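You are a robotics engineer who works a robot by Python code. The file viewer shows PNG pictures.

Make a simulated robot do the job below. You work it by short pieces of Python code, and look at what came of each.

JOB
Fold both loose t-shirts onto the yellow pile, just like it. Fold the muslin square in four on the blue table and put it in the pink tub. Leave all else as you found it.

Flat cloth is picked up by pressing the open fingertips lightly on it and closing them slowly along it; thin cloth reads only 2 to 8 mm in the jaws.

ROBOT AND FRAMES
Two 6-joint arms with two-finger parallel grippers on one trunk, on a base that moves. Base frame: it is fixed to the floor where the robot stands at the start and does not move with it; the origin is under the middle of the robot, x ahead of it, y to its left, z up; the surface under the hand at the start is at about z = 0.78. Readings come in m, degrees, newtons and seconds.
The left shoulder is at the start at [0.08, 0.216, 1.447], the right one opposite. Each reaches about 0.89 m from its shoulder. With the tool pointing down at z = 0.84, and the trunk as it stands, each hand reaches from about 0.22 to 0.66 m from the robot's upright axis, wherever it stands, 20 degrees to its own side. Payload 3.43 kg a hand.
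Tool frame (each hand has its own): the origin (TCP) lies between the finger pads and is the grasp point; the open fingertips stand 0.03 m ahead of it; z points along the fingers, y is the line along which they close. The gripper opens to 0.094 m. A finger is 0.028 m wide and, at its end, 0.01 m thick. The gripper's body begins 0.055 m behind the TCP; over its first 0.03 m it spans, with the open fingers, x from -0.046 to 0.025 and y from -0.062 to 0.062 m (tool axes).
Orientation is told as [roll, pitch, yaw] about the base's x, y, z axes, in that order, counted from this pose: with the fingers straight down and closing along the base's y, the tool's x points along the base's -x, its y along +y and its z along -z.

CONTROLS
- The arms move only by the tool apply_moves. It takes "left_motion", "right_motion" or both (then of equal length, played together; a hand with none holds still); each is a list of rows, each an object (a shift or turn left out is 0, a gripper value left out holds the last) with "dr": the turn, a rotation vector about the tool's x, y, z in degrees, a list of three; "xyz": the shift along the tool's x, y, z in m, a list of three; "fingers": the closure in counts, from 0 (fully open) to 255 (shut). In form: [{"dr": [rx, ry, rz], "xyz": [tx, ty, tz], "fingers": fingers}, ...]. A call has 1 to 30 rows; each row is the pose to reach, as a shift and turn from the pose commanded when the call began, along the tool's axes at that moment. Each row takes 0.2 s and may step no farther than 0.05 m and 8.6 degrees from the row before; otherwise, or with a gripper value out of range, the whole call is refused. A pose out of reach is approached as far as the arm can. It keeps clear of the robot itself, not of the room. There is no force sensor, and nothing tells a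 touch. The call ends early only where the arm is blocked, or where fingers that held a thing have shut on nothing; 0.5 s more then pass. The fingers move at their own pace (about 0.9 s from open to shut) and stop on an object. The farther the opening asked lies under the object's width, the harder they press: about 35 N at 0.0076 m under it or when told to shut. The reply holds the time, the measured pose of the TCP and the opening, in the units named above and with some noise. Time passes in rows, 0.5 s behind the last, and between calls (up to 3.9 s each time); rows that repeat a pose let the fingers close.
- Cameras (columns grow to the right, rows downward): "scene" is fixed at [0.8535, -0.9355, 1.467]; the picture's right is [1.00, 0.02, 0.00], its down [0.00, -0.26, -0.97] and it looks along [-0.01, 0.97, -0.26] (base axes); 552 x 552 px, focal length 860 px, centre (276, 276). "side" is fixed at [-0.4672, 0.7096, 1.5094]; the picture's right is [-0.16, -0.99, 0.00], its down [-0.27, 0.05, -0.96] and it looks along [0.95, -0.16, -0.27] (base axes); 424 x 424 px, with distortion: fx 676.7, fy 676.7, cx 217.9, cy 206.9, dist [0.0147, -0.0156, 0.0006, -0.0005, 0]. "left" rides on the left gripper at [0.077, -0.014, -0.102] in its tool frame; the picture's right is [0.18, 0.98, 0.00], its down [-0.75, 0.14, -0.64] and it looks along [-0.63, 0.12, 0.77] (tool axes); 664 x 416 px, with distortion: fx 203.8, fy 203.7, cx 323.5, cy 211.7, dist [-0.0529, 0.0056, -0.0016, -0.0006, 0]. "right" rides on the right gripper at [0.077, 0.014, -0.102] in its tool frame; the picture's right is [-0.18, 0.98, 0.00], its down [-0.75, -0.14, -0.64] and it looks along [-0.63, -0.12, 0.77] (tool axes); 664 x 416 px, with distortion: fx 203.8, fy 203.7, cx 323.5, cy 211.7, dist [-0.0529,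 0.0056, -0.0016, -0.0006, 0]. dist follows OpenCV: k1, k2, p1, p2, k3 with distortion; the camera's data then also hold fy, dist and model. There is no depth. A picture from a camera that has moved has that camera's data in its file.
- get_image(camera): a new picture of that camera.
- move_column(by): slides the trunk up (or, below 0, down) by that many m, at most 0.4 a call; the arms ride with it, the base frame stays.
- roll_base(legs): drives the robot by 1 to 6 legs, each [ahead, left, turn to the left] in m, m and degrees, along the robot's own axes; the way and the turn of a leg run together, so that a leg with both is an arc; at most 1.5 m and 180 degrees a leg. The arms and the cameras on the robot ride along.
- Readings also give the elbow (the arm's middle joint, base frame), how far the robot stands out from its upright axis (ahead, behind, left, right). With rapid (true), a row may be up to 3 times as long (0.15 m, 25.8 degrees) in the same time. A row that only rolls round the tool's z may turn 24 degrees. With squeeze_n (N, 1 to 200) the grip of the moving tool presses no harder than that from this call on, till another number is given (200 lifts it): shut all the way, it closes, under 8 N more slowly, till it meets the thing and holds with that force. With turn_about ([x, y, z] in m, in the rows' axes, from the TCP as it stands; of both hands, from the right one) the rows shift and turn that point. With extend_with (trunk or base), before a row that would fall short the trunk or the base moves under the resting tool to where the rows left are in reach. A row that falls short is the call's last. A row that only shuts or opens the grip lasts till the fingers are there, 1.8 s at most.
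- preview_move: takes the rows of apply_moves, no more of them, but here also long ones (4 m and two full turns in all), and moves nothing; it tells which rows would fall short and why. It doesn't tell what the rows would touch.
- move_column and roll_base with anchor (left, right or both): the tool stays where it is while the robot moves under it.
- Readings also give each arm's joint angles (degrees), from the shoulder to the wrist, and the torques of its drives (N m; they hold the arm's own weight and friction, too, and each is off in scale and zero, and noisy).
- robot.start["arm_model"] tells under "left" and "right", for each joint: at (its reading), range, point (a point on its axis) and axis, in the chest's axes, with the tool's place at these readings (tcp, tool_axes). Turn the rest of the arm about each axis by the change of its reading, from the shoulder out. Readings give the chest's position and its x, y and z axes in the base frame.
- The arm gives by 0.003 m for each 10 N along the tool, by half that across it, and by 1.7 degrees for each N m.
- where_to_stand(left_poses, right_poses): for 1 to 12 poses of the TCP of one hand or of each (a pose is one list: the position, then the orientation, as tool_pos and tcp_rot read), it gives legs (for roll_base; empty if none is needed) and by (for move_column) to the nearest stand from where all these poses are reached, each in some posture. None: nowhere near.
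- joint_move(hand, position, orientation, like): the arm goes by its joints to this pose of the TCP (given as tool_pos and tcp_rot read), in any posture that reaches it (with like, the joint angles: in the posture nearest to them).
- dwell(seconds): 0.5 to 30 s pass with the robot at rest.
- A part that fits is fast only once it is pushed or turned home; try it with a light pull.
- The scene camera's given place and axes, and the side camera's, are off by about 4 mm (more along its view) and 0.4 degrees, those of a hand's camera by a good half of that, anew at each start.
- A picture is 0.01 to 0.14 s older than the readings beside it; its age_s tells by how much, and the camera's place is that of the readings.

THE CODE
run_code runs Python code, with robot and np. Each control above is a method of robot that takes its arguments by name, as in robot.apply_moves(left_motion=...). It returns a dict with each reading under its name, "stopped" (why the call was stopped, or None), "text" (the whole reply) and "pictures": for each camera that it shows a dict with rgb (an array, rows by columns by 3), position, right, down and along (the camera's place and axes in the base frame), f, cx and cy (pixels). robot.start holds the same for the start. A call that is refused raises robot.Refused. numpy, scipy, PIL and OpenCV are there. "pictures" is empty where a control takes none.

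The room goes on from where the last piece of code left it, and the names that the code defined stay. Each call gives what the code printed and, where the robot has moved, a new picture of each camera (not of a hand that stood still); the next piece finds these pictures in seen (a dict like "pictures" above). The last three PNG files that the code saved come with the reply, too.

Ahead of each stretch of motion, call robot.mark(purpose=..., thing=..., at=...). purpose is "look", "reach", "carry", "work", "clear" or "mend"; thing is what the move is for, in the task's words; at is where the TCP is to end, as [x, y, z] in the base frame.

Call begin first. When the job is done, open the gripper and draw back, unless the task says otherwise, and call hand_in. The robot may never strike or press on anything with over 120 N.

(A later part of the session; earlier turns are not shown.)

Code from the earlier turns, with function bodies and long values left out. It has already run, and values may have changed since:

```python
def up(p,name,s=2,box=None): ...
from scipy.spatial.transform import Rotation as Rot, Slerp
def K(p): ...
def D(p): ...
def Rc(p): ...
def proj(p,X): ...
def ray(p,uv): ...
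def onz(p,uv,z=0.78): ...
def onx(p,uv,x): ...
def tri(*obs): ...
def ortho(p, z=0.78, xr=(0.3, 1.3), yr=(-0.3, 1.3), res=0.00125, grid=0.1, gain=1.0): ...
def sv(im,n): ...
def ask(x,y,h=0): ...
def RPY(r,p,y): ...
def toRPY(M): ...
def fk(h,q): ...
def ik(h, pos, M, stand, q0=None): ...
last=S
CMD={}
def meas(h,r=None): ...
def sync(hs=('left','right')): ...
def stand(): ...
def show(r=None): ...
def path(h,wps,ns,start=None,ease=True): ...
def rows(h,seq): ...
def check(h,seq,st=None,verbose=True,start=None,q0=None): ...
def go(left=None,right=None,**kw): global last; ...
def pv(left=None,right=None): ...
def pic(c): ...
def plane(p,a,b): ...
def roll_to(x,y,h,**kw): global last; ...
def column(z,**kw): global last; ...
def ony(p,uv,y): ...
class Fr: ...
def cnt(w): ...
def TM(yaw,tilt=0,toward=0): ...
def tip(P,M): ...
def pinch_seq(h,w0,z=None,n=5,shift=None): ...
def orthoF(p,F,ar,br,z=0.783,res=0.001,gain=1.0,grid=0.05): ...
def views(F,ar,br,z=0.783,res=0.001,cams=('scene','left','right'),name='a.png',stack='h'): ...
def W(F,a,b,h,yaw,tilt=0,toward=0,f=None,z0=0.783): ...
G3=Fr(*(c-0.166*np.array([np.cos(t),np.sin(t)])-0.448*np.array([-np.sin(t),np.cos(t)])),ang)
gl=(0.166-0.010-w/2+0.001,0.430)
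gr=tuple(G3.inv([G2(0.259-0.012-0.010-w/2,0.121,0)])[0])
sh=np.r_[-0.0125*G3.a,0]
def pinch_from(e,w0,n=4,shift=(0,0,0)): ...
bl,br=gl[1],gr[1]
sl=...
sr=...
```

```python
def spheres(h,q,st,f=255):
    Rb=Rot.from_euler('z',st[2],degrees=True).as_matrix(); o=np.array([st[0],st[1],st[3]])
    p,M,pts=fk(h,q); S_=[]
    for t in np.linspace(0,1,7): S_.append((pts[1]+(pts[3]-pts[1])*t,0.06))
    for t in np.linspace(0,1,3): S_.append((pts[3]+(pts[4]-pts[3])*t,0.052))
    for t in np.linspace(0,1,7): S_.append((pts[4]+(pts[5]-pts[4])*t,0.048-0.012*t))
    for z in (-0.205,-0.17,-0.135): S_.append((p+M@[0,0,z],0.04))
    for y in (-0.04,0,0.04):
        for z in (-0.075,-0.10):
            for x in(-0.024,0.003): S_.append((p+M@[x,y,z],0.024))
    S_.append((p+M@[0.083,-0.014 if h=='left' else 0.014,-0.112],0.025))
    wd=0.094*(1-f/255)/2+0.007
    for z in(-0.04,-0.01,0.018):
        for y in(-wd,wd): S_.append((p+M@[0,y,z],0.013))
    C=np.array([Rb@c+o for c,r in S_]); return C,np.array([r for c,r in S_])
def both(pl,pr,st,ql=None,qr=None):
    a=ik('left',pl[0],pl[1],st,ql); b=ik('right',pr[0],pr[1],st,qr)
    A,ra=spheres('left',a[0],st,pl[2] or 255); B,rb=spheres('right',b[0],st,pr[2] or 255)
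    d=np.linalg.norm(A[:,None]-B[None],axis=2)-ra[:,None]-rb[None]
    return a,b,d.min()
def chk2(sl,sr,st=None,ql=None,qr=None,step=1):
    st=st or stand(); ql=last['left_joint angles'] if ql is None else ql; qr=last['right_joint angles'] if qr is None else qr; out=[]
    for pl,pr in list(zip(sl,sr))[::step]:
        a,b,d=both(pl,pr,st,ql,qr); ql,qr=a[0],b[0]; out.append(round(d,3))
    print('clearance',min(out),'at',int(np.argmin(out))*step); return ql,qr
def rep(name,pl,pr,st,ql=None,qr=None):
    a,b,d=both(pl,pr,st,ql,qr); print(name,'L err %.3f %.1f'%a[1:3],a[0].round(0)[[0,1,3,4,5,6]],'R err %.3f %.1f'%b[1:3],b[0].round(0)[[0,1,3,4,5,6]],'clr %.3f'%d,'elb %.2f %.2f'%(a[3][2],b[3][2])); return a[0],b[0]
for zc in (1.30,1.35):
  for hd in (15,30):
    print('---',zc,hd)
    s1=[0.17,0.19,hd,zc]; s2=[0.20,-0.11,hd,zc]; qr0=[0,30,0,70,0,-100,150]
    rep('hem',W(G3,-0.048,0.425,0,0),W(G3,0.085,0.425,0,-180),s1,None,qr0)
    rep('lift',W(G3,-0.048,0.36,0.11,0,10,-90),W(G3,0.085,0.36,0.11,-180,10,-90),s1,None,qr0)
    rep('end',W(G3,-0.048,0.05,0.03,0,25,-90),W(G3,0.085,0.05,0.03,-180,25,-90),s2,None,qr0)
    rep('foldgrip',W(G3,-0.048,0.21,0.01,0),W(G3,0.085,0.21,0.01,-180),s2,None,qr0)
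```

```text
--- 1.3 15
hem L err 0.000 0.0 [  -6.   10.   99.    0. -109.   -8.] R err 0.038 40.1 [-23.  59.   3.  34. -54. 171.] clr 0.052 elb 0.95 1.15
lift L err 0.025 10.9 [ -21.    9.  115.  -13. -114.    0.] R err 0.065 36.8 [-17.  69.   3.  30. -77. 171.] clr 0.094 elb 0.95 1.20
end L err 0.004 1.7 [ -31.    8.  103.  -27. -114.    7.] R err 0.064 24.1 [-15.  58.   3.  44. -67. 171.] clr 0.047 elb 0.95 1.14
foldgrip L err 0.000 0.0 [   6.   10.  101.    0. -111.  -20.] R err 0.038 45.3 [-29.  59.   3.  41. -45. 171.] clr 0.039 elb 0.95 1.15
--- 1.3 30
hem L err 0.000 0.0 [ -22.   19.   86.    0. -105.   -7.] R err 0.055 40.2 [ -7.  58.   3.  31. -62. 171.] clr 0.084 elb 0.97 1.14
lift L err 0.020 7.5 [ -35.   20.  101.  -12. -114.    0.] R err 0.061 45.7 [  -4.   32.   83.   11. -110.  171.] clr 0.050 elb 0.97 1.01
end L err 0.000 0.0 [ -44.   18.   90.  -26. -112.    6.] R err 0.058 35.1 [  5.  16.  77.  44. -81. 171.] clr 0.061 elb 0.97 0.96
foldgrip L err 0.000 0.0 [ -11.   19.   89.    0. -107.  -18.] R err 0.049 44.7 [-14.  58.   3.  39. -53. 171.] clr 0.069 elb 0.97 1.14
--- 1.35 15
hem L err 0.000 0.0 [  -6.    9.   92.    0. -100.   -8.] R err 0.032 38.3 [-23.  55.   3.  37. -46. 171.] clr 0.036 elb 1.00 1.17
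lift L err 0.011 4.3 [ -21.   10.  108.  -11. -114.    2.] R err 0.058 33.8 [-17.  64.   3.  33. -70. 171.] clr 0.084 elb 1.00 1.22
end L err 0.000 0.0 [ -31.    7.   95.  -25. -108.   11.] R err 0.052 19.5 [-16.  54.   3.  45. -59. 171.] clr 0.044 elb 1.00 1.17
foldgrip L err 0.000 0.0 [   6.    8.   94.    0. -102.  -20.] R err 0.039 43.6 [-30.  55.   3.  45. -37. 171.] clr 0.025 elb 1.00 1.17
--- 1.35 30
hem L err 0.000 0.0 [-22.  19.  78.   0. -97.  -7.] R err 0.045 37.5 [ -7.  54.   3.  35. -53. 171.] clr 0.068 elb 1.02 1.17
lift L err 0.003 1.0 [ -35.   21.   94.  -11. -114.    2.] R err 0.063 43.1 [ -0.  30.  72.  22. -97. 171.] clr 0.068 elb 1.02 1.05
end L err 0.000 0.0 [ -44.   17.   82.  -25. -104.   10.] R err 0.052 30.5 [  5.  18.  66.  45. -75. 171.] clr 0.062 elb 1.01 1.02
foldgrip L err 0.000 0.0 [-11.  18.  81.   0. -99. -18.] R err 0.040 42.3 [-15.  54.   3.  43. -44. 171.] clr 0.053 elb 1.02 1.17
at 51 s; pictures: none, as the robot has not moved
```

```python
qr0=[0,30,0,70,0,-100,-140]
for zc in (1.35,1.39):
  for hd in (15,30):
    print('---',zc,hd)
    s1=[0.17,0.19,hd,zc]; s2=[0.20,-0.11,hd,zc]
    rep('hem',W(G3,-0.048,0.425,0,0),W(G3,0.085,0.425,0,180),s1,None,qr0)
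    rep('lift',W(G3,-0.048,0.36,0.11,0,0,-90),W(G3,0.085,0.36,0.11,180,0,-90),s1,None,qr0)
    rep('end',W(G3,-0.048,0.05,0.03,0,25,-90),W(G3,0.085,0.05,0.03,180,25,-90),s2,None,qr0)
    rep('foldgrip',W(G3,-0.048,0.21,0.01,0),W(G3,0.085,0.21,0.01,180),s2,None,qr0)
PF=Fr(0.530,0.620,7.0)   # pile: a toward the collar, b to the left
for zc in (1.35,1.40,1.45,1.5):
    s3=[0.17,0.19,30,zc]; print('--- place',zc)
    for tl in (0,25):
        rep('hang %d'%tl,W(PF,0.09,0.066,0.20,-90,tl,180,z0=0.816),W(PF,0.09,-0.066,0.20,90,tl,180,z0=0.816),s3,None,[0,30,0,70,0,-100,-60])
    rep('down',W(PF,-0.09,0.066,0.02,-90,15,180,z0=0.816),W(PF,-0.09,-0.066,0.02,90,15,180,z0=0.816),s3,None,[0,30,0,70,0,-100,-60])
```

```text
--- 1.35 15
hem L err 0.000 0.0 [  -6.    9.   92.    0. -100.   -8.] R err 0.023 5.7 [ -33.   56.   12.    0.  -63. -133.] clr 0.019 elb 1.00 1.18
lift L err 0.011 4.3 [ -15.   10.  109.    0. -114.    1.] R err 0.000 0.0 [ -29.   44.   55.    0.  -99. -137.] clr 0.018 elb 1.00 1.12
end L err 0.000 0.0 [ -31.    7.   95.  -25. -108.   11.] R err 0.000 0.0 [ -22.   26.   68.   20.  -80. -145.] clr -0.003 elb 1.00 1.04
foldgrip L err 0.000 0.0 [   6.    8.   94.    0. -102.  -20.] R err 0.048 11.2 [ -40.   58.   12.    0.  -59. -126.] clr 0.003 elb 1.00 1.19
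--- 1.35 30
hem L err 0.000 0.0 [-22.  19.  78.   0. -97.  -7.] R err 0.000 0.0 [ -19.   45.   34.   -0.  -78. -132.] clr 0.020 elb 1.02 1.12
lift L err 0.003 1.1 [ -30.   20.   95.    0. -114.    1.] R err 0.000 0.0 [ -14.   32.   76.   -0. -108. -137.] clr 0.011 elb 1.02 1.06
end L err 0.000 0.0 [ -44.   17.   82.  -25. -104.   10.] R err 0.000 0.0 [  -6.   15.   84.   20.  -85. -144.] clr -0.003 elb 1.01 1.01
foldgrip L err 0.000 0.0 [-11.  18.  81.   0. -99. -18.] R err 0.016 4.1 [ -26.   57.   12.    0.  -65. -125.] clr 0.027 elb 1.02 1.18
--- 1.39 15
hem L err 0.000 0.0 [ -6.   9.  84.   0. -93.  -8.] R err 0.036 8.2 [ -33.   53.   12.    0.  -57. -133.] clr 0.009 elb 1.04 1.20
lift L err 0.000 0.0 [ -15.   10.  103.    0. -113.    1.] R err 0.000 0.0 [ -29.   44.   47.    0.  -92. -137.] clr 0.010 elb 1.04 1.16
end L err 0.000 0.0 [ -31.    7.   88.  -24. -102.   14.] R err 0.000 0.0 [ -22.   27.   60.   21.  -72. -148.] clr -0.004 elb 1.04 1.08
foldgrip L err 0.000 0.0 [  6.   8.  87.   0. -95. -20.] R err 0.061 13.2 [ -40.   55.   12.    0.  -54. -126.] clr -0.002 elb 1.04 1.21
--- 1.39 30
hem L err 0.000 0.0 [-22.  19.  70.   0. -89.  -7.] R err 0.005 1.2 [ -19.   51.   12.   -0.  -63. -132.] clr 0.026 elb 1.06 1.19
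lift L err 0.000 0.0 [ -30.   19.   90.    0. -109.    1.] R err 0.000 0.0 [ -14.   31.   71.   -0. -102. -137.] clr 0.011 elb 1.06 1.10
end L err 0.000 0.0 [-44.  17.  75. -24. -98.  13.] R err 0.000 0.0 [  -6.   15.   77.   21.  -78. -147.] clr -0.005 elb 1.05 1.05
foldgrip L err 0.000 0.0 [-11.  18.  74.   0. -91. -18.] R err 0.028 6.6 [ -26.   53.   12.   -0.  -59. -125.] clr 0.018 elb 1.06 1.20
--- place 1.35
hang 0 L err 0.030 7.3 [   0.   40.   81.    0. -114. -113.] R err 0.014 2.0 [ -32.   48.   68.    0. -114.  -35.] clr 0.024 elb 1.10 1.14
hang 25 L err 0.000 0.0 [   5.   28.  103.   12. -108. -112.] R err 0.000 0.0 [ -40.   38.   84.  -24. -109.  -37.] clr 0.036 elb 1.05 1.09
down L err 0.000 0.0 [  16.   -0.  110.   10.  -98. -127.] R err 0.000 0.0 [-55.  23.  79. -15. -99. -15.] clr 0.027 elb 0.99 1.03
--- place 1.4
hang 0 L err 0.009 2.0 [   0.   38.   78.    0. -114. -113.] R err 0.000 0.0 [ -32.   45.   66.    0. -111.  -35.] clr 0.034 elb 1.14 1.17
hang 25 L err 0.000 0.0 [   5.   24.  100.   12. -101. -114.] R err 0.000 0.0 [ -40.   35.   80.  -23. -103.  -34.] clr 0.036 elb 1.08 1.13
down L err 0.000 0.0 [  16.   -1.  103.    9.  -90. -128.] R err 0.000 0.0 [-55.  23.  70. -15. -90. -12.] clr 0.024 elb 1.04 1.08
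--- place 1.45
hang 0 L err 0.000 0.0 [   0.   36.   73.    0. -109. -113.] R err 0.000 0.0 [ -32.   43.   60.    0. -104.  -35.] clr 0.036 elb 1.18 1.21
hang 25 L err 0.000 0.0 [   5.   21.   95.   11.  -93. -115.] R err 0.000 0.0 [-40.  33.  75. -22. -96. -31.] clr 0.036 elb 1.12 1.17
down L err 0.000 0.0 [  16.   -1.   94.   10.  -81. -130.] R err 0.000 0.0 [-55.  24.  59. -15. -81. -10.] clr 0.023 elb 1.09 1.14
--- place 1.5
hang 0 L err 0.000 0.0 [   0.   35.   67.    0. -102. -113.] R err 0.000 0.0 [-32.  43.  52.   0. -95. -35.] clr 0.036 elb 1.22 1.26
hang 25 L err 0.000 0.0 [   5.   19.   89.   12.  -85. -117.] R err 0.000 0.0 [-40.  32.  68. -22. -88. -28.] clr 0.036 elb 1.17 1.21
down L err 0.000 0.0 [  16.   -0.   83.   10.  -72. -131.] R err 0.000 0.0 [-55.  29.  43. -16. -69.  -6.] clr 0.023 elb 1.14 1.20
at 51 s; pictures: none, as the robot has not moved
```

```python
def mk():
    sl=path('left',[W(G3,0.112,0.395,0.045,-90,0,0,f=255),W(G3,0.116,0.395,0.021,-90,8,0),W(G3,0.075,0.40,0.016,-90,10,0),W(G3,0.03,0.405,0.016,-90,10,0),W(G3,0.01,0.405,0.07,-90,0,0)],[4,3,4,4,3])
    sr=path('right',[W(G3,0.085,0.14,0.05,90,0,0,f=255),W(G3,0.085,0.14,0.024,90,8,0),W(G3,0.025,0.138,0.021,90,10,0),W(G3,-0.04,0.135,0.022,90,10,0),W(G3,-0.055,0.135,0.075,90,0,0)],[4,3,4,4,3])
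    return sl,sr
st=stand(); st[3]=1.36; sl,sr=mk()
if check('left',sl,st)&check('right',sr,st):
    robot.mark(purpose='work',thing='green t-shirt, smooth the far flap',at=sr[-1][0].tolist())
    column(1.36,anchor='both'); sl,sr=mk(); go(sl,sr)
views(G3,(-0.14,0.24),(-0.06,0.5))
up(pic('scene'),'b.png',6,(80,415,300,552))
```

```text
left n 18 step 0.027 5.5 elbow z 1.01 qmin [  -5.   11.    0.   52.   -0. -110.  -92.] qmax [ -2.  36.   0.  99.   1. -91. -89.] ok []
right n 18 step 0.026 7.5 elbow z 1.00 qmin [ -23.    3.    0.   65.  -10. -114.  -71.] qmax [-15.  28.   0. 111.   4. -89. -63.] ok []
t 52.6 stopped None stand [0.178 0.229 5.3   1.359]
left [0.7031, 0.4892, 0.8845] [22.0, -0.1, -88.8] w 0.0238 cmd [0.7031 0.4892 0.8845] q [0.9, 6.0, 0.0, 103.7, 1.9, -87.8, -94.6] tq [0.46, 10.76, -0.12, 6.32, 0.03, 0.21, -0.01]
right [0.6646, 0.1954, 0.8858] [-29.8, 0.0, 91.1] w 0.0236 cmd [0.6646 0.1954 0.8858] q [-26.9, -2.7, 0.0, 111.8, -14.9, -83.1, -60.7] tq [-0.53, 5.26, 0.24, 4.67, -0.38, 0.7, -0.07]
t 56.7 stopped None stand [0.178 0.229 5.3   1.359]
left [0.6543, 0.4631, 0.8848] [0.0, -0.2, -88.8] w 0.0 cmd [0.6551 0.463  0.883 ] q [-2.8, 10.6, 0.0, 100.5, 0.2, -111.2, -91.1] tq [0.43, 11.91, -0.05, 5.46, -0.02, -0.05, 0.01]
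right [0.5955, 0.1916, 0.8891] [0.0, -0.2, 91.2] w 0.0 cmd [0.5958 0.1917 0.888 ] q [-23.7, 2.7, 0.0, 111.2, 0.2, -113.9, -62.2] tq [-0.66, 5.38, 0.08, 3.65, 0.1, 0.31, -0.11]
at 57 s; pictures: scene, right, left, side, a.png, b.png
```

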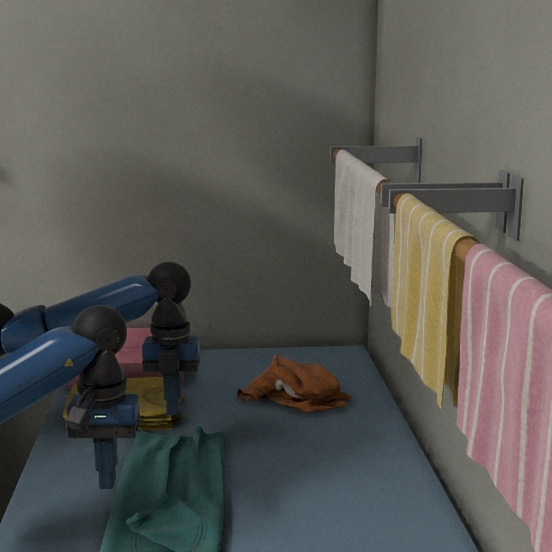

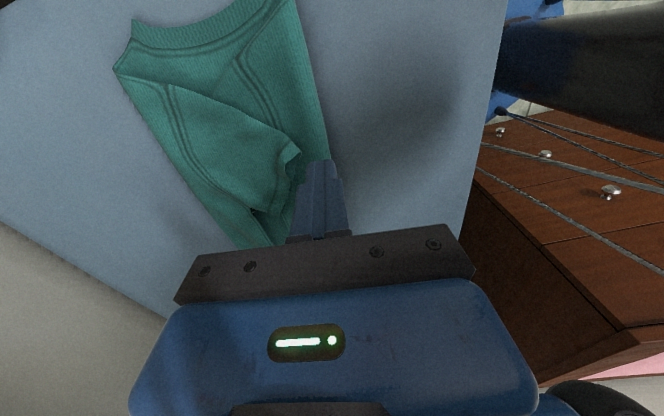

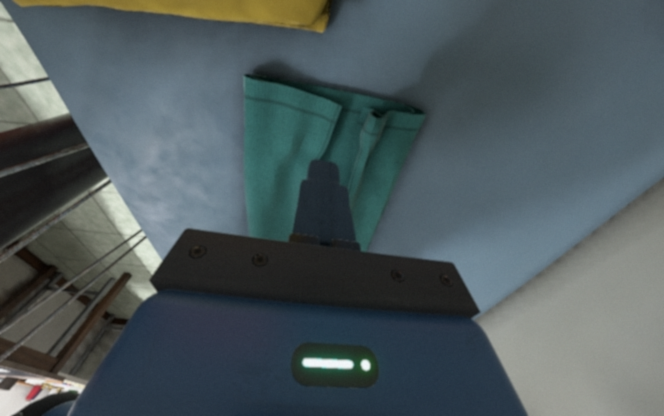

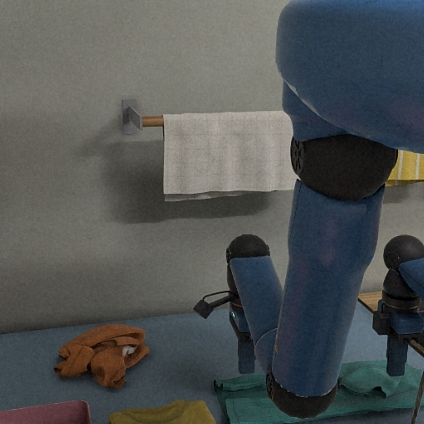

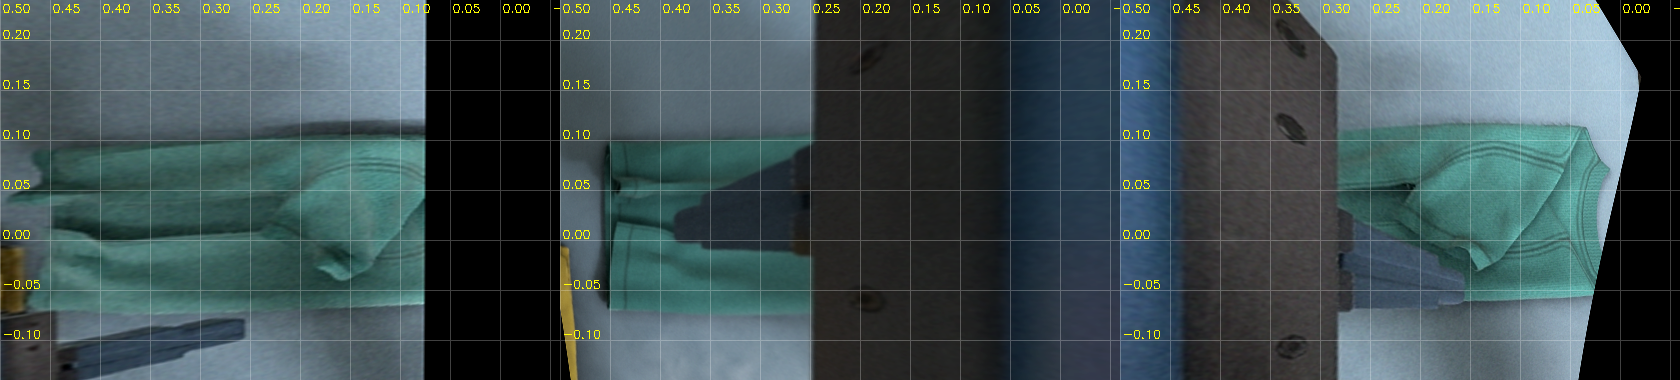

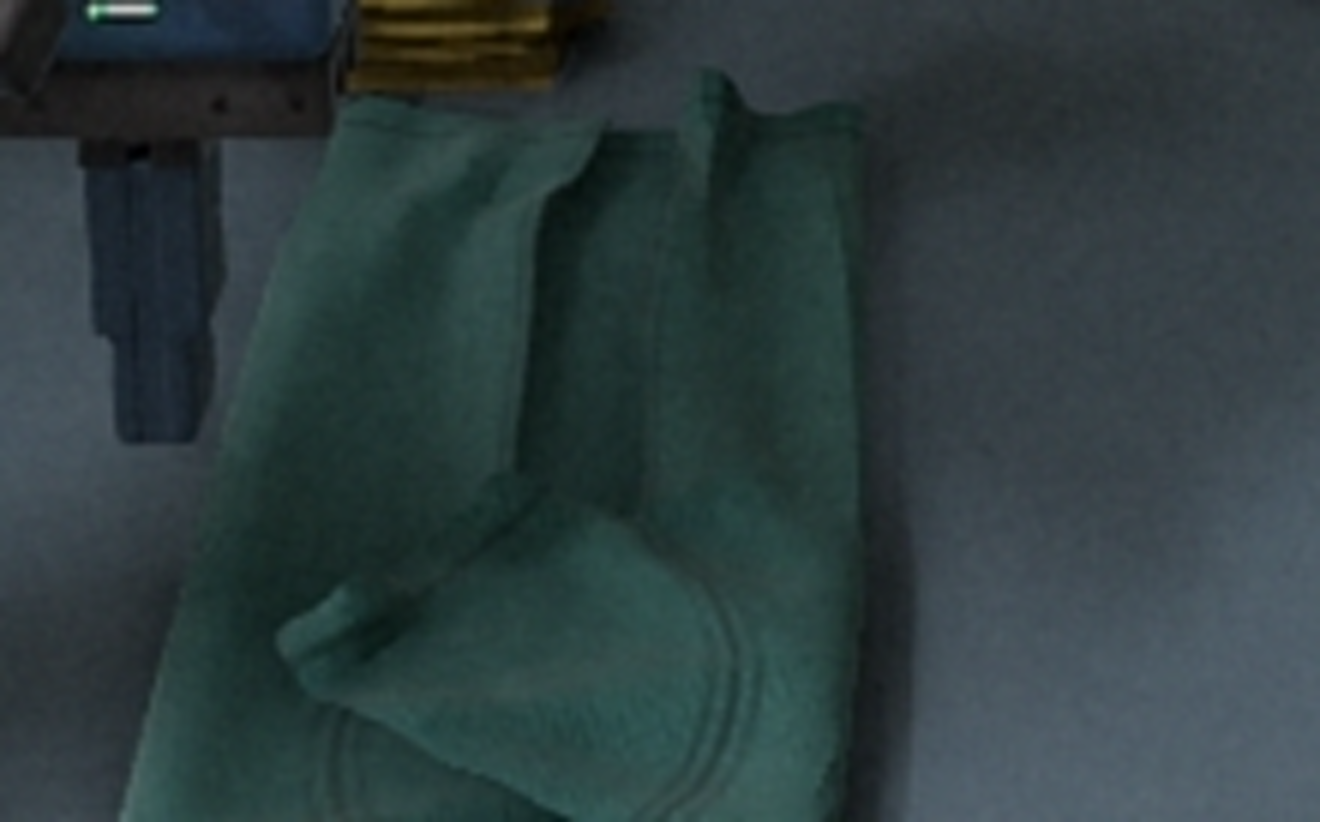

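```python
robot.mark(purpose='reach',thing='green t-shirt, hem corners',at=G3(0.08,0.422,0.82).tolist())
roll_to(0.172,0.175,35)
def W2(F,a,b,h,yaw,ta=0,tb=0,f=None,z0=0.783):
    """wrist leaned toward +a by ta and toward +b by tb degrees"""
    M=Rot.from_rotvec(np.radians(tb)*np.r_[-F.a,0]).as_matrix()@TM(F.deg+yaw,ta,F.deg); return (tip(F(a,b,z0+h),M),M,f)
w=0.04
sl=path('left',[W2(G3,-0.10,0.46,0.08,-28,-4,f=cnt(w)),W2(G3,-0.052,0.424,0.055,0,-8),W2(G3,-0.047,0.422,0.024,0,-8)],[5,5,3])
sr=path('right',[W2(G3,0.03,0.35,0.08,152,0,f=cnt(w)),W2(G3,0.080,0.417,0.055,180,0),W2(G3,0.080,0.421,0.022,180,0)],[5,5,3])
ok=check('left',sl)&check('right',sr); chk2(sl,sr)
```

```text
t 58.6 stopped None stand [ 0.175  0.174 34.7    1.359]
left [0.4698, 0.6119, 0.884] [-0.2, -0.2, -59.2] w 0.0 cmd [0.4698 0.6119 0.884 ] q [-2.8, 10.7, 0.0, 100.4, 0.2, -111.2, -91.1] tq [0.28, 12.15, -0.06, 5.52, -0.12, -0.19, 0.0]
right [0.5529, 0.3469, 0.8887] [0.2, -0.2, 120.8] w 0.0 cmd [0.5529 0.3469 0.8887] q [-23.7, 2.8, 0.0, 111.1, 0.3, -114.0, -62.2] tq [-1.11, 4.96, 0.08, 3.57, 0.17, 0.41, -0.04]
left n 13 step 0.030 6.5 elbow z 1.01 qmin [ -24.   11.    0.   84.    1. -111.  -80.] qmax [ -7.  16.   0. 101.   1. -92.  -9.] ok []
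right n 13 step 0.033 6.5 elbow z 1.00 qmin [ -20.    7.    0.   48.   -0. -113. -131.] qmax [-15.  38.   0. 107.   0. -86. -72.] ok []
clearance 0.04 at 12
at 59 s; pictures: scene, right, left, side
```

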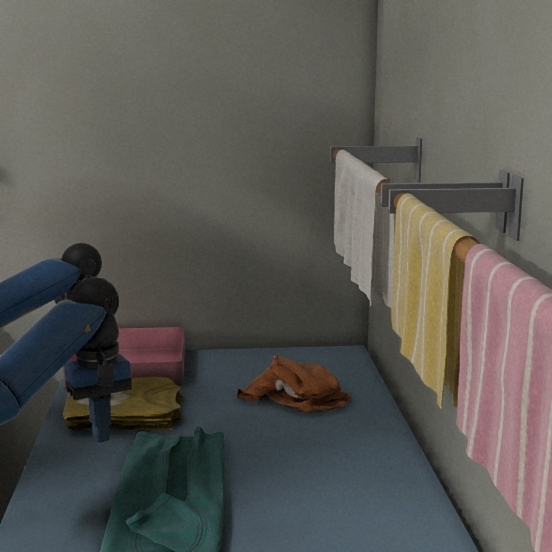

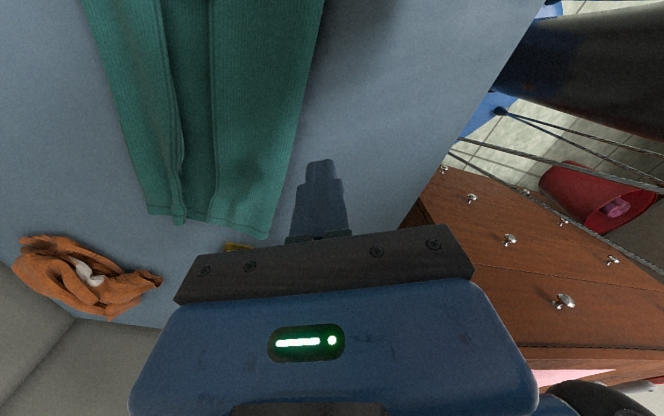

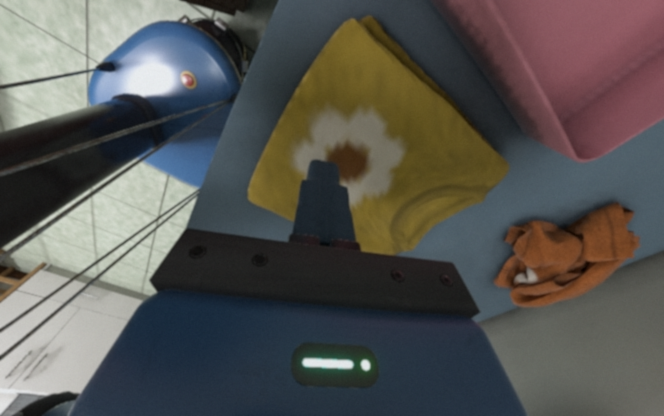

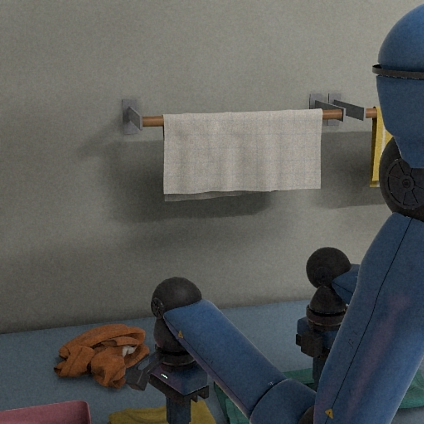

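```python
L5,R5,sd5=pic('left'),pic('right'),pic('side')
if ok: go(sl,sr)
views(G3,(-0.14,0.2),(0.2,0.52),z=0.79,res=0.0007)
sv(orthoF(L5,PF,(-0.16,0.16),(-0.14,0.4),z=0.816,res=0.0006),'b.png')
```

```text
t 61.6 stopped None stand [ 0.175  0.174 34.7    1.359]
left [0.5934, 0.479, 0.8369] [-0.2, -7.9, 1.2] w 0.0407 cmd [0.5936 0.4787 0.8367] q [-24.0, 15.9, 0.0, 84.2, 1.4, -92.4, -9.4] tq [0.53, 13.12, -0.1, 6.2, 0.1, 0.1, -0.05]
right [0.7246, 0.4802, 0.8347] [-0.1, -0.1, -178.8] w 0.0397 cmd [0.7247 0.4804 0.835 ] q [-16.0, 38.4, 0.0, 47.7, 0.1, -86.1, -130.4] tq [-0.77, 11.23, 0.01, 3.68, 0.05, 0.34, 0.1]
at 62 s; pictures: scene, right, left, side, a.png, b.png
```

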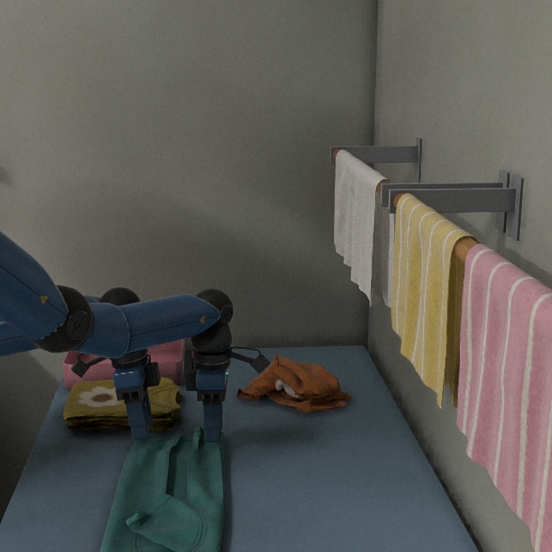

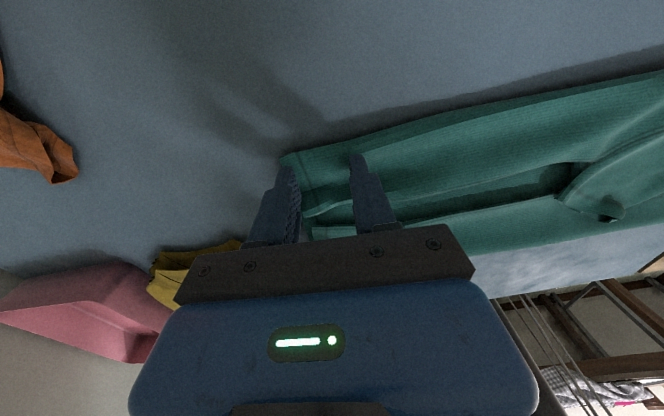

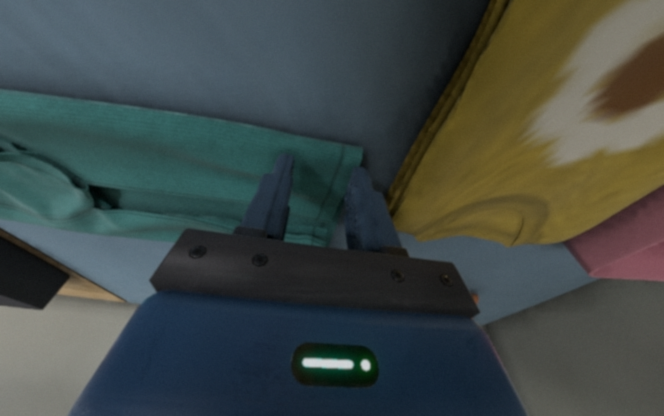

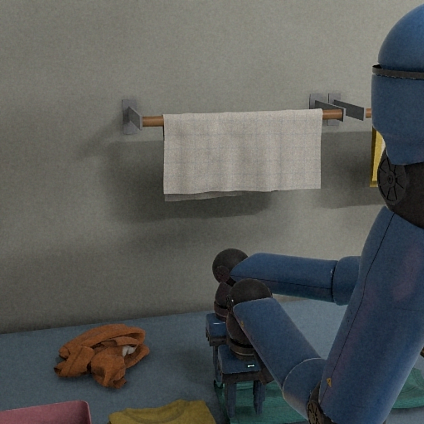

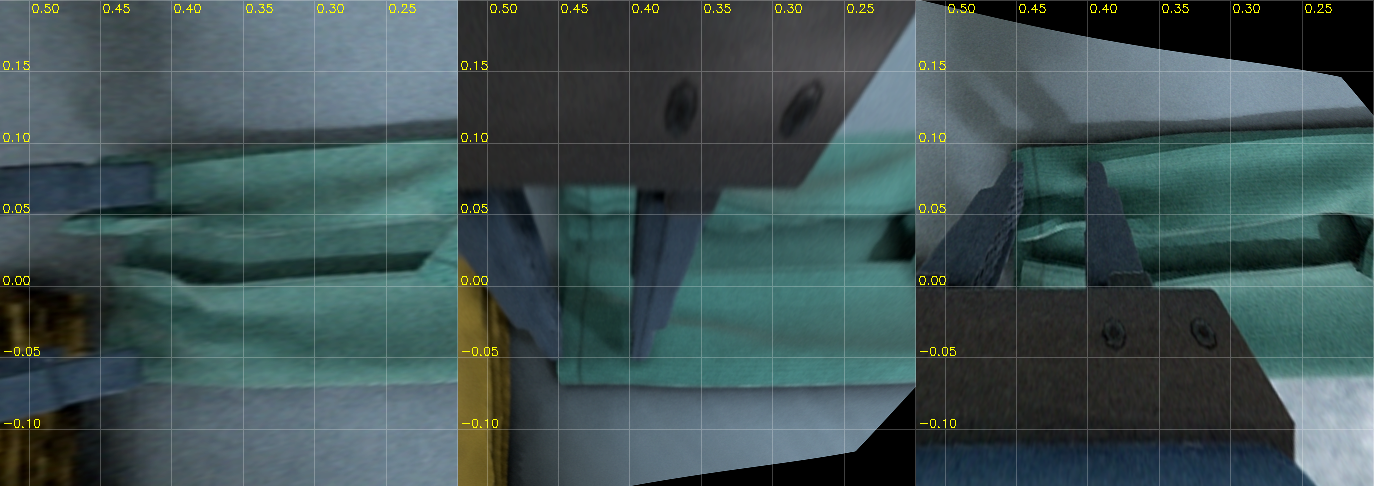

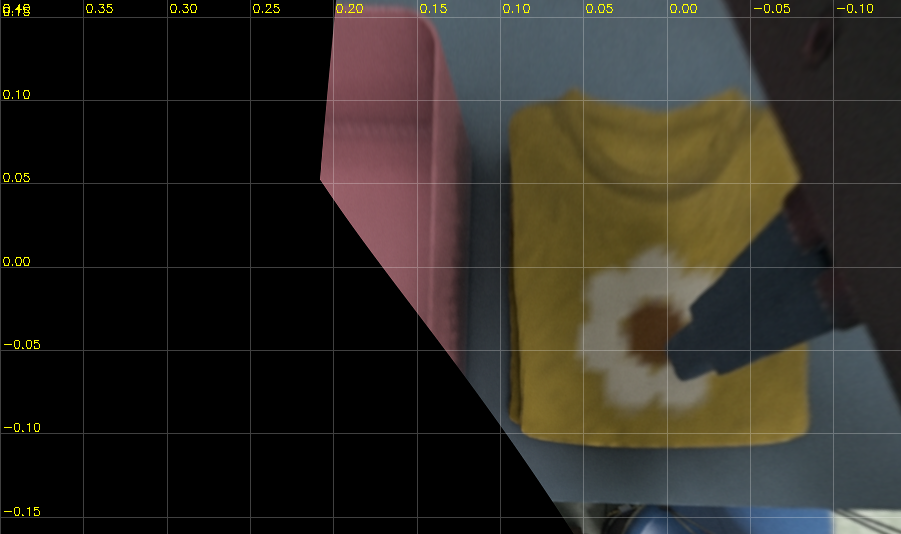

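```python
PF=Fr(*PF(0,0.004,0)[:2],7.0)
robot.mark(purpose='work',thing='green t-shirt, pinch the hem',at=G3(0.08,0.39,0.86).tolist())
sh=np.r_[-0.016*G3.b,0]
sl=path('left',[W2(G3,-0.049,0.419,0.008,0,-7),W2(G3,-0.049,0.419,0.0,0,-7)],[2,2]); sr=path('right',[W2(G3,0.079,0.419,0.008,180,0),W2(G3,0.079,0.419,-0.001,180,0)],[2,2])
sl+=pinch_from(sl[-1],0.040,5,sh); sr+=pinch_from(sr[-1],0.040,5,sh)
sl+=path('left',[W2(G3,-0.049,0.392,0.04,0,-9)],[4],start=sl[-1]); sr+=path('right',[W2(G3,0.079,0.392,0.04,180,0)],[4],start=sr[-1])
if check('left',sl)&check('right',sr): go(sl,sr)
up(pic('scene'),'b.png',6,(80,390,300,552))
```

```text
left n 15 step 0.010 0.5 elbow z 1.02 qmin [-28.  15.   0.  80.   1. -94.  -9.] qmax [-25.  16.   0.  89.   1. -89.  -5.] ok []
right n 15 step 0.011 0.0 elbow z 1.07 qmin [ -16.   33.    0.   42.   -0.  -94. -133.] qmax [ -14.   39.    0.   61.   -0.  -81. -131.] ok []
t 65.1 stopped None stand [ 0.175  0.174 34.7    1.359]
left [0.5908, 0.448, 0.8532] [0.1, -9.0, 1.3] w 0.0061 cmd [0.5917 0.4486 0.8526] q [-27.9, 14.4, 0.0, 89.2, 0.8, -94.6, -5.4] tq [0.58, 13.98, -0.11, 5.95, 0.1, 0.1, -0.04]
right [0.7239, 0.4502, 0.8531] [0.0, -0.1, -178.9] w 0.0068 cmd [0.7243 0.4514 0.853 ] q [-14.1, 32.6, 0.0, 61.2, 0.0, -94.0, -132.3] tq [-0.55, 11.89, -0.3, 3.87, 0.01, 0.43, -0.01]
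at 65 s; pictures: scene, right, left, side, b.png
```

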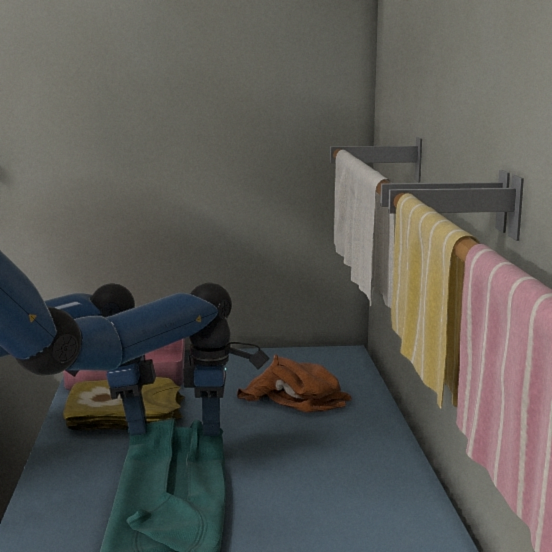

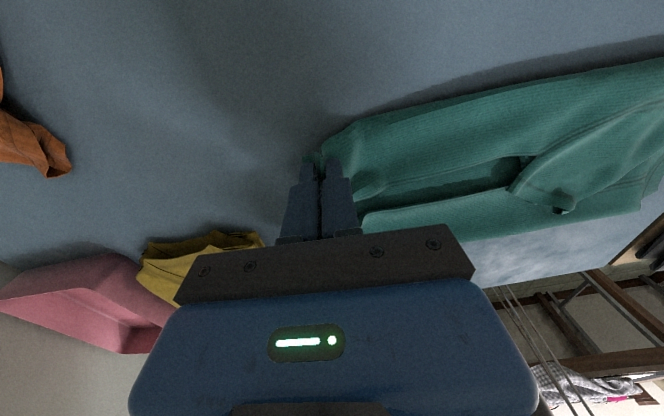

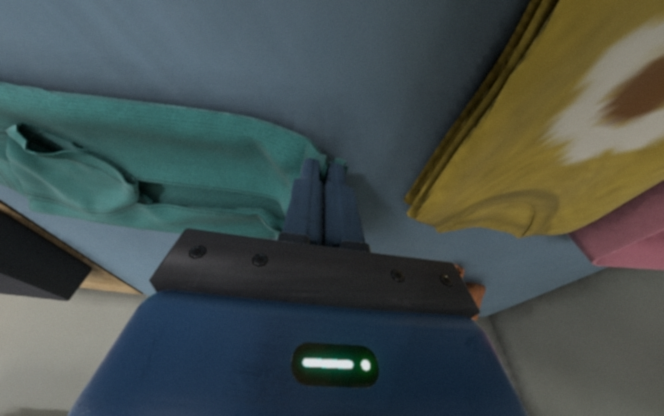

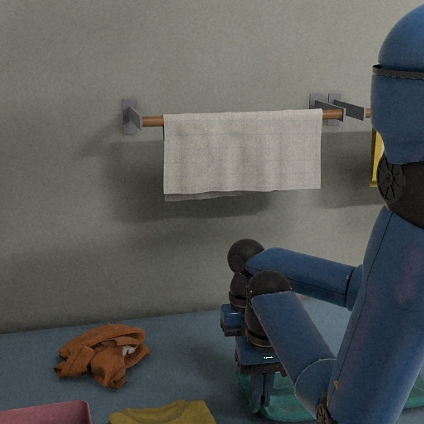

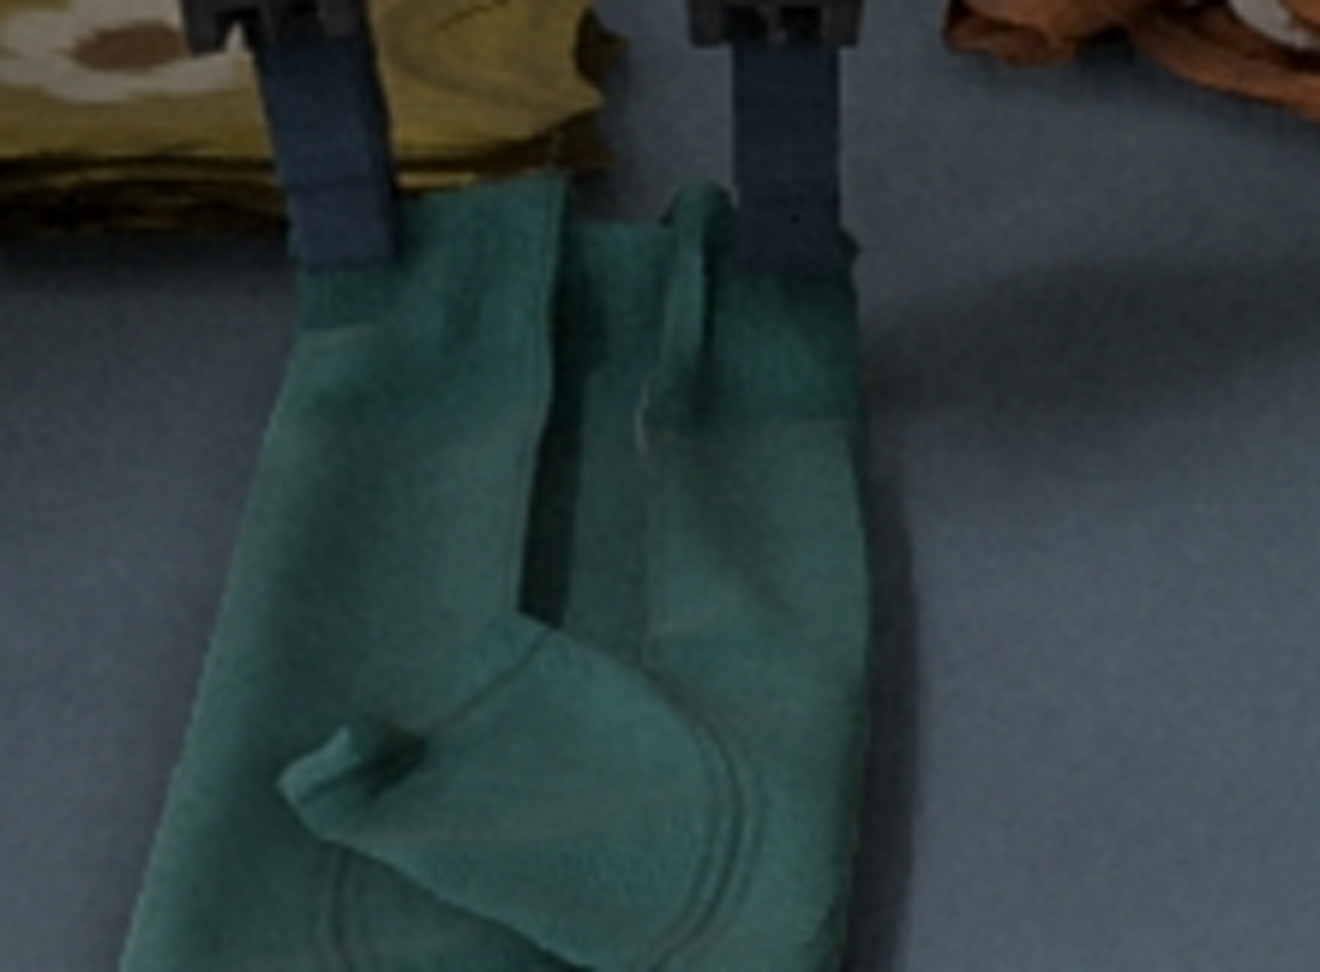

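```python
aL,aR=-0.047,0.082
sl=path('left',[W2(G3,aL,0.365,0.085,0,-13,-3),W2(G3,aL,0.33,0.128,0,-17,-8)],[3,4]); sr=path('right',[W2(G3,aR,0.365,0.085,180,0,-3),W2(G3,aR,0.33,0.128,180,2,-8)],[3,4])
ok=check('left',sl)&check('right',sr); ql,qr=chk2(sl,sr)
s=stand(); s2=[s[0]+0.006,s[1]-0.20,s[2],s[3]]; d=np.array([0.006,-0.2,0])
e_l=(sl[-1][0]+d,sl[-1][1],255); e_r=(sr[-1][0]+d,sr[-1][1],255)
tl=path('left',[W2(G3,aL+0.002,0.092,0.085,0,-20,-24),W2(G3,aL+0.004,0.066,0.034,0,-20,-38)],[4,4],start=e_l); tr=path('right',[W2(G3,aR+0.002,0.092,0.085,180,4,-24),W2(G3,aR+0.004,0.066,0.034,180,6,-38)],[4,4],start=e_r)
check('left',tl,s2,start=e_l,q0=ql);check('right',tr,s2,start=e_r,q0=qr); chk2(tl,tr,s2,ql,qr)
A,ra=spheres('right',ik('right',*tr[-1][:2],s2,qr)[0],s2); print((A-np.c_[0*ra,0*ra,ra])[17:].round(3))
rep('foldgrip',W2(G3,-0.045,0.2,0.012,0,-8),W2(G3,0.085,0.2,0.012,180),s2,ql,qr);
```

```text
left n 7 step 0.019 1.7 elbow z 1.01 qmin [ -41.   13.    0.   92.  -10. -102.   -4.] qmax [-30.  14.   0. 105.  -0. -96.   2.] ok []
right n 7 step 0.019 1.3 elbow z 1.05 qmin [ -13.   25.    0.   67.    1. -111. -138.] qmax [  -5.   31.    0.   90.    8.  -97. -134.] ok []
clearance 0.018 at 6
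left n 8 step 0.017 4.1 elbow z 1.01 qmin [ -62.   12.    0.   74.  -42. -100.    4.] qmax [-44.  17.   0. 103. -15. -89.  22.] ok []
right n 8 step 0.017 4.0 elbow z 1.01 qmin [  -3.   10.    0.   85.   12. -108. -162.] qmax [  15.   22.    0.   94.   38.  -89. -140.] ok []
clearance -0.01 at 7
[[ 0.766 -0.018  0.961]
 [ 0.762  0.004  0.934]
 [ 0.758  0.025  0.906]
 [ 0.726  0.091  0.902]
 [ 0.753  0.093  0.9  ]
 [ 0.729  0.076  0.921]
 [ 0.756  0.078  0.919]
 [ 0.727  0.06   0.877]
 [ 0.753  0.062  0.875]
 [ 0.73   0.044  0.897]
 [ 0.756  0.047  0.895]
 [ 0.727  0.028  0.853]
 [ 0.754  0.03   0.85 ]
 [ 0.73   0.013  0.872]
 [ 0.757  0.015  0.87 ]
 [ 0.837  0.035  0.888]
 [ 0.746  0.088  0.863]
 [ 0.746  0.077  0.855]
 [ 0.743  0.107  0.84 ]
 [ 0.743  0.096  0.831]
 [ 0.739  0.124  0.818]
 [ 0.74   0.113  0.809]]
foldgrip L err 0.000 0.0 [-27.  15.  83.   1. -90.  -6.] R err 0.000 0.0 [ -14.   35.   51.   -0.  -87. -132.] clr 0.039 elb 1.02 1.08
at 65 s; pictures: none, as the robot has not moved
```

```python
sl=path('left',[W2(G3,aL,0.372,0.075,0,-13,-2),W2(G3,aL,0.35,0.112,0,-17,-6)],[3,3]); sr=path('right',[W2(G3,aR,0.372,0.075,180,1,-2),W2(G3,aR,0.35,0.112,180,3,-6)],[3,3])
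ok=check('left',sl)&check('right',sr); ql,qr=chk2(sl,sr)
d=np.array([0.008,-0.25,0]); s2=[s[0]+d[0],s[1]+d[1],s[2],s[3]]
e_l=(sl[-1][0]+d,sl[-1][1],255); e_r=(sr[-1][0]+d,sr[-1][1],255)
def endfold(e_l=None,e_r=None):
    tl=path('left',[W2(G3,aL+0.003,0.076,0.075,0,-23,-20),W2(G3,aL+0.004,0.066,0.034,0,-26,-32)],[3,4],start=e_l); tr=path('right',[W2(G3,aR+0.003,0.076,0.075,180,7,-20),W2(G3,aR+0.004,0.066,0.034,180,10,-32)],[3,4],start=e_r); return tl,tr
tl,tr=endfold(e_l,e_r)
check('left',tl,s2,start=e_l,q0=ql);check('right',tr,s2,start=e_r,q0=qr); chk2(tl,tr,s2,ql,qr)
rep('foldgrip',W2(G3,-0.045,0.2,0.012,0,-8),W2(G3,0.085,0.2,0.012,180),s2,ql,qr);
```

```text
left n 6 step 0.015 1.9 elbow z 1.01 qmin [-37.  12.   0.  92.  -7. -99.  -4.] qmax [-29.  14.   0. 104.   0. -95.   0.] ok []
right n 6 step 0.015 1.5 elbow z 1.05 qmin [ -13.   27.    0.   65.    1. -108. -137.] qmax [  -8.   32.    0.   83.    7.  -96. -133.] ok []
clearance 0.028 at 5
left n 7 step 0.019 5.1 elbow z 1.01 qmin [-54.   8.   0.  87. -38. -95.   2.] qmax [-41.  10.   0. 103. -12. -80.  15.] ok []
right n 7 step 0.018 4.9 elbow z 1.02 qmin [  -5.   17.    0.   78.   11. -105. -155.] qmax [   7.   24.    0.   85.   33.  -90. -139.] ok []
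clearance 0.035 at 0
foldgrip L err 0.000 0.0 [-21.  17.  81.   2. -90. -13.] R err 0.000 0.0 [ -18.   48.   28.   -0.  -76. -129.] clr 0.048 elb 1.02 1.14
at 65 s; pictures: none, as the robot has not moved
```

```python
robot.mark(purpose='work',thing='green t-shirt, fold the hem up to the shoulders',at=tr[-1][0].tolist())
go(sl,sr)
roll_to(s2[0],s2[1],s2[2])
print(G3.inv([CMD['left'][0],CMD['right'][0]]))
views(G3,(-0.14,0.2),(-0.05,0.4),z=0.79,res=0.0008)
```

```text
t 66.9 stopped None stand [ 0.175  0.174 34.7    1.359]
left [0.5896, 0.4033, 0.9239] [6.3, -17.0, -0.6] w 0.0061 cmd [0.5905 0.4036 0.9235] q [-36.5, 11.7, 0.0, 104.5, -6.7, -99.3, 0.0] tq [0.9, 12.73, -0.04, 5.73, -0.05, 0.16, -0.07]
right [0.7292, 0.406, 0.9251] [-6.1, -2.8, -178.6] w 0.0068 cmd [0.7299 0.4064 0.9248] q [-7.9, 27.2, 0.0, 83.0, 6.8, -108.2, -136.4] tq [-1.19, 10.74, 0.13, 3.82, 0.12, 0.46, 0.06]
t 69.0 stopped None stand [ 0.184 -0.081 34.8    1.359]
left [0.5969, 0.1514, 0.9241] [6.4, -17.0, -0.5] w 0.0061 cmd [0.5969 0.1514 0.9241] q [-36.4, 11.8, 0.0, 104.4, -6.7, -99.3, 0.0] tq [0.86, 12.18, -0.13, 5.88, -0.18, 0.14, -0.03]
right [0.7362, 0.1535, 0.9253] [-6.3, -2.8, -178.6] w 0.0068 cmd [0.7362 0.1535 0.9253] q [-7.8, 27.2, 0.0, 83.1, 6.8, -108.2, -136.4] tq [-1.37, 10.68, 0.02, 3.38, 0.25, 0.5, 0.02]
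[[-0.0547  0.0947]
 [ 0.0846  0.0939]]
at 70 s; pictures: scene, right, left, side, a.png
```

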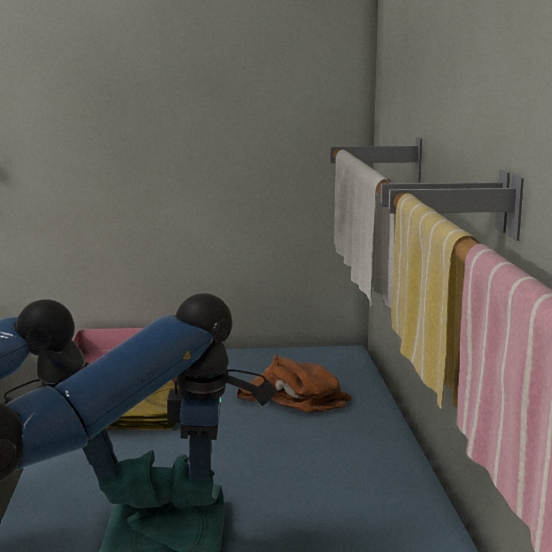

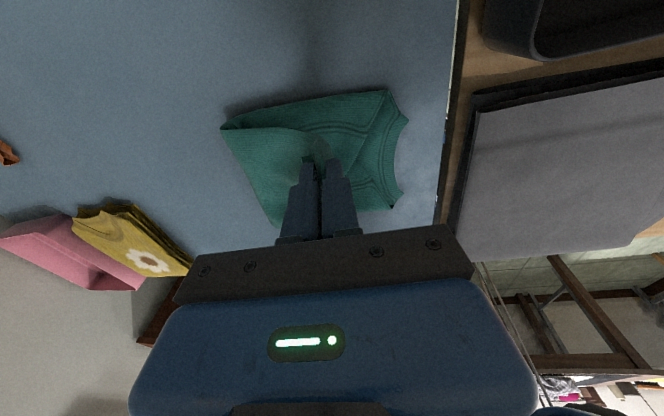

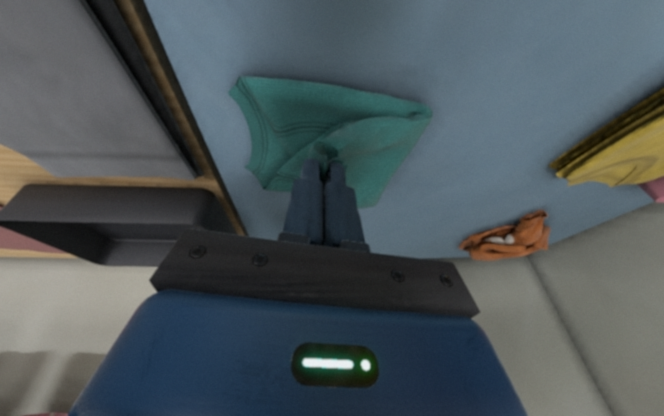

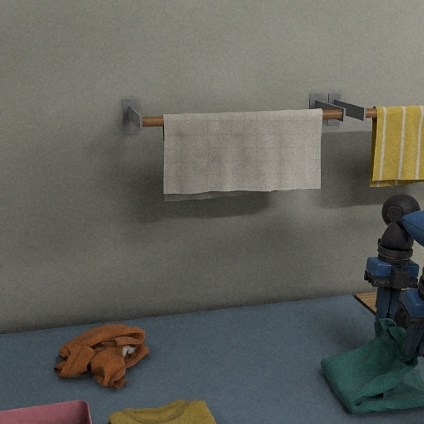

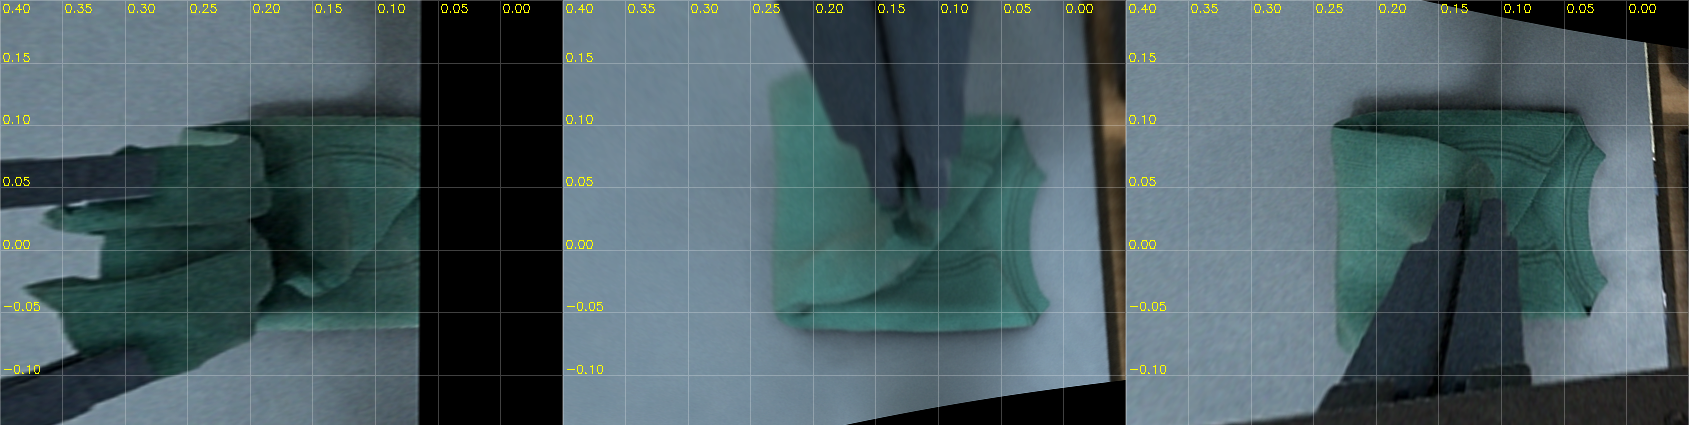

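```python
tl,tr=endfold()
if check('left',tl)&check('right',tr): chk2(tl,tr); go(tl,tr)
views(G3,(-0.14,0.2),(-0.05,0.4),z=0.80,res=0.0008)
up(pic('side'),'b.png',8,(300,330,424,424))
```

```text
left n 7 step 0.018 5.0 elbow z 1.00 qmin [-54.   7.   0.  87. -37. -95.   2.] qmax [-40.  10.   0. 103. -12. -80.  14.] ok []
right n 7 step 0.018 4.8 elbow z 1.02 qmin [  -5.   17.    0.   77.   11. -105. -155.] qmax [   7.   24.    0.   85.   33.  -89. -139.] ok []
clearance 0.036 at 0
t 71.4 stopped None stand [ 0.184 -0.081 34.8    1.359]
left [0.5964, 0.1099, 0.84] [34.9, -22.0, -13.3] w 0.0047 cmd [0.5963 0.1084 0.8399] q [-53.9, 7.7, 0.0, 87.4, -37.6, -79.7, 14.6] tq [0.52, 11.32, -0.11, 6.21, -0.89, -0.04, -0.09]
right [0.7432, 0.1115, 0.8415] [-32.1, -8.5, -173.8] w 0.0065 cmd [0.7437 0.1101 0.8421] q [6.8, 17.3, 0.0, 77.4, 32.6, -89.4, -154.6] tq [-0.58, 8.36, -0.2, 4.55, 0.78, 0.42, 0.02]
at 72 s; pictures: scene, right, left, side, a.png, b.png
```

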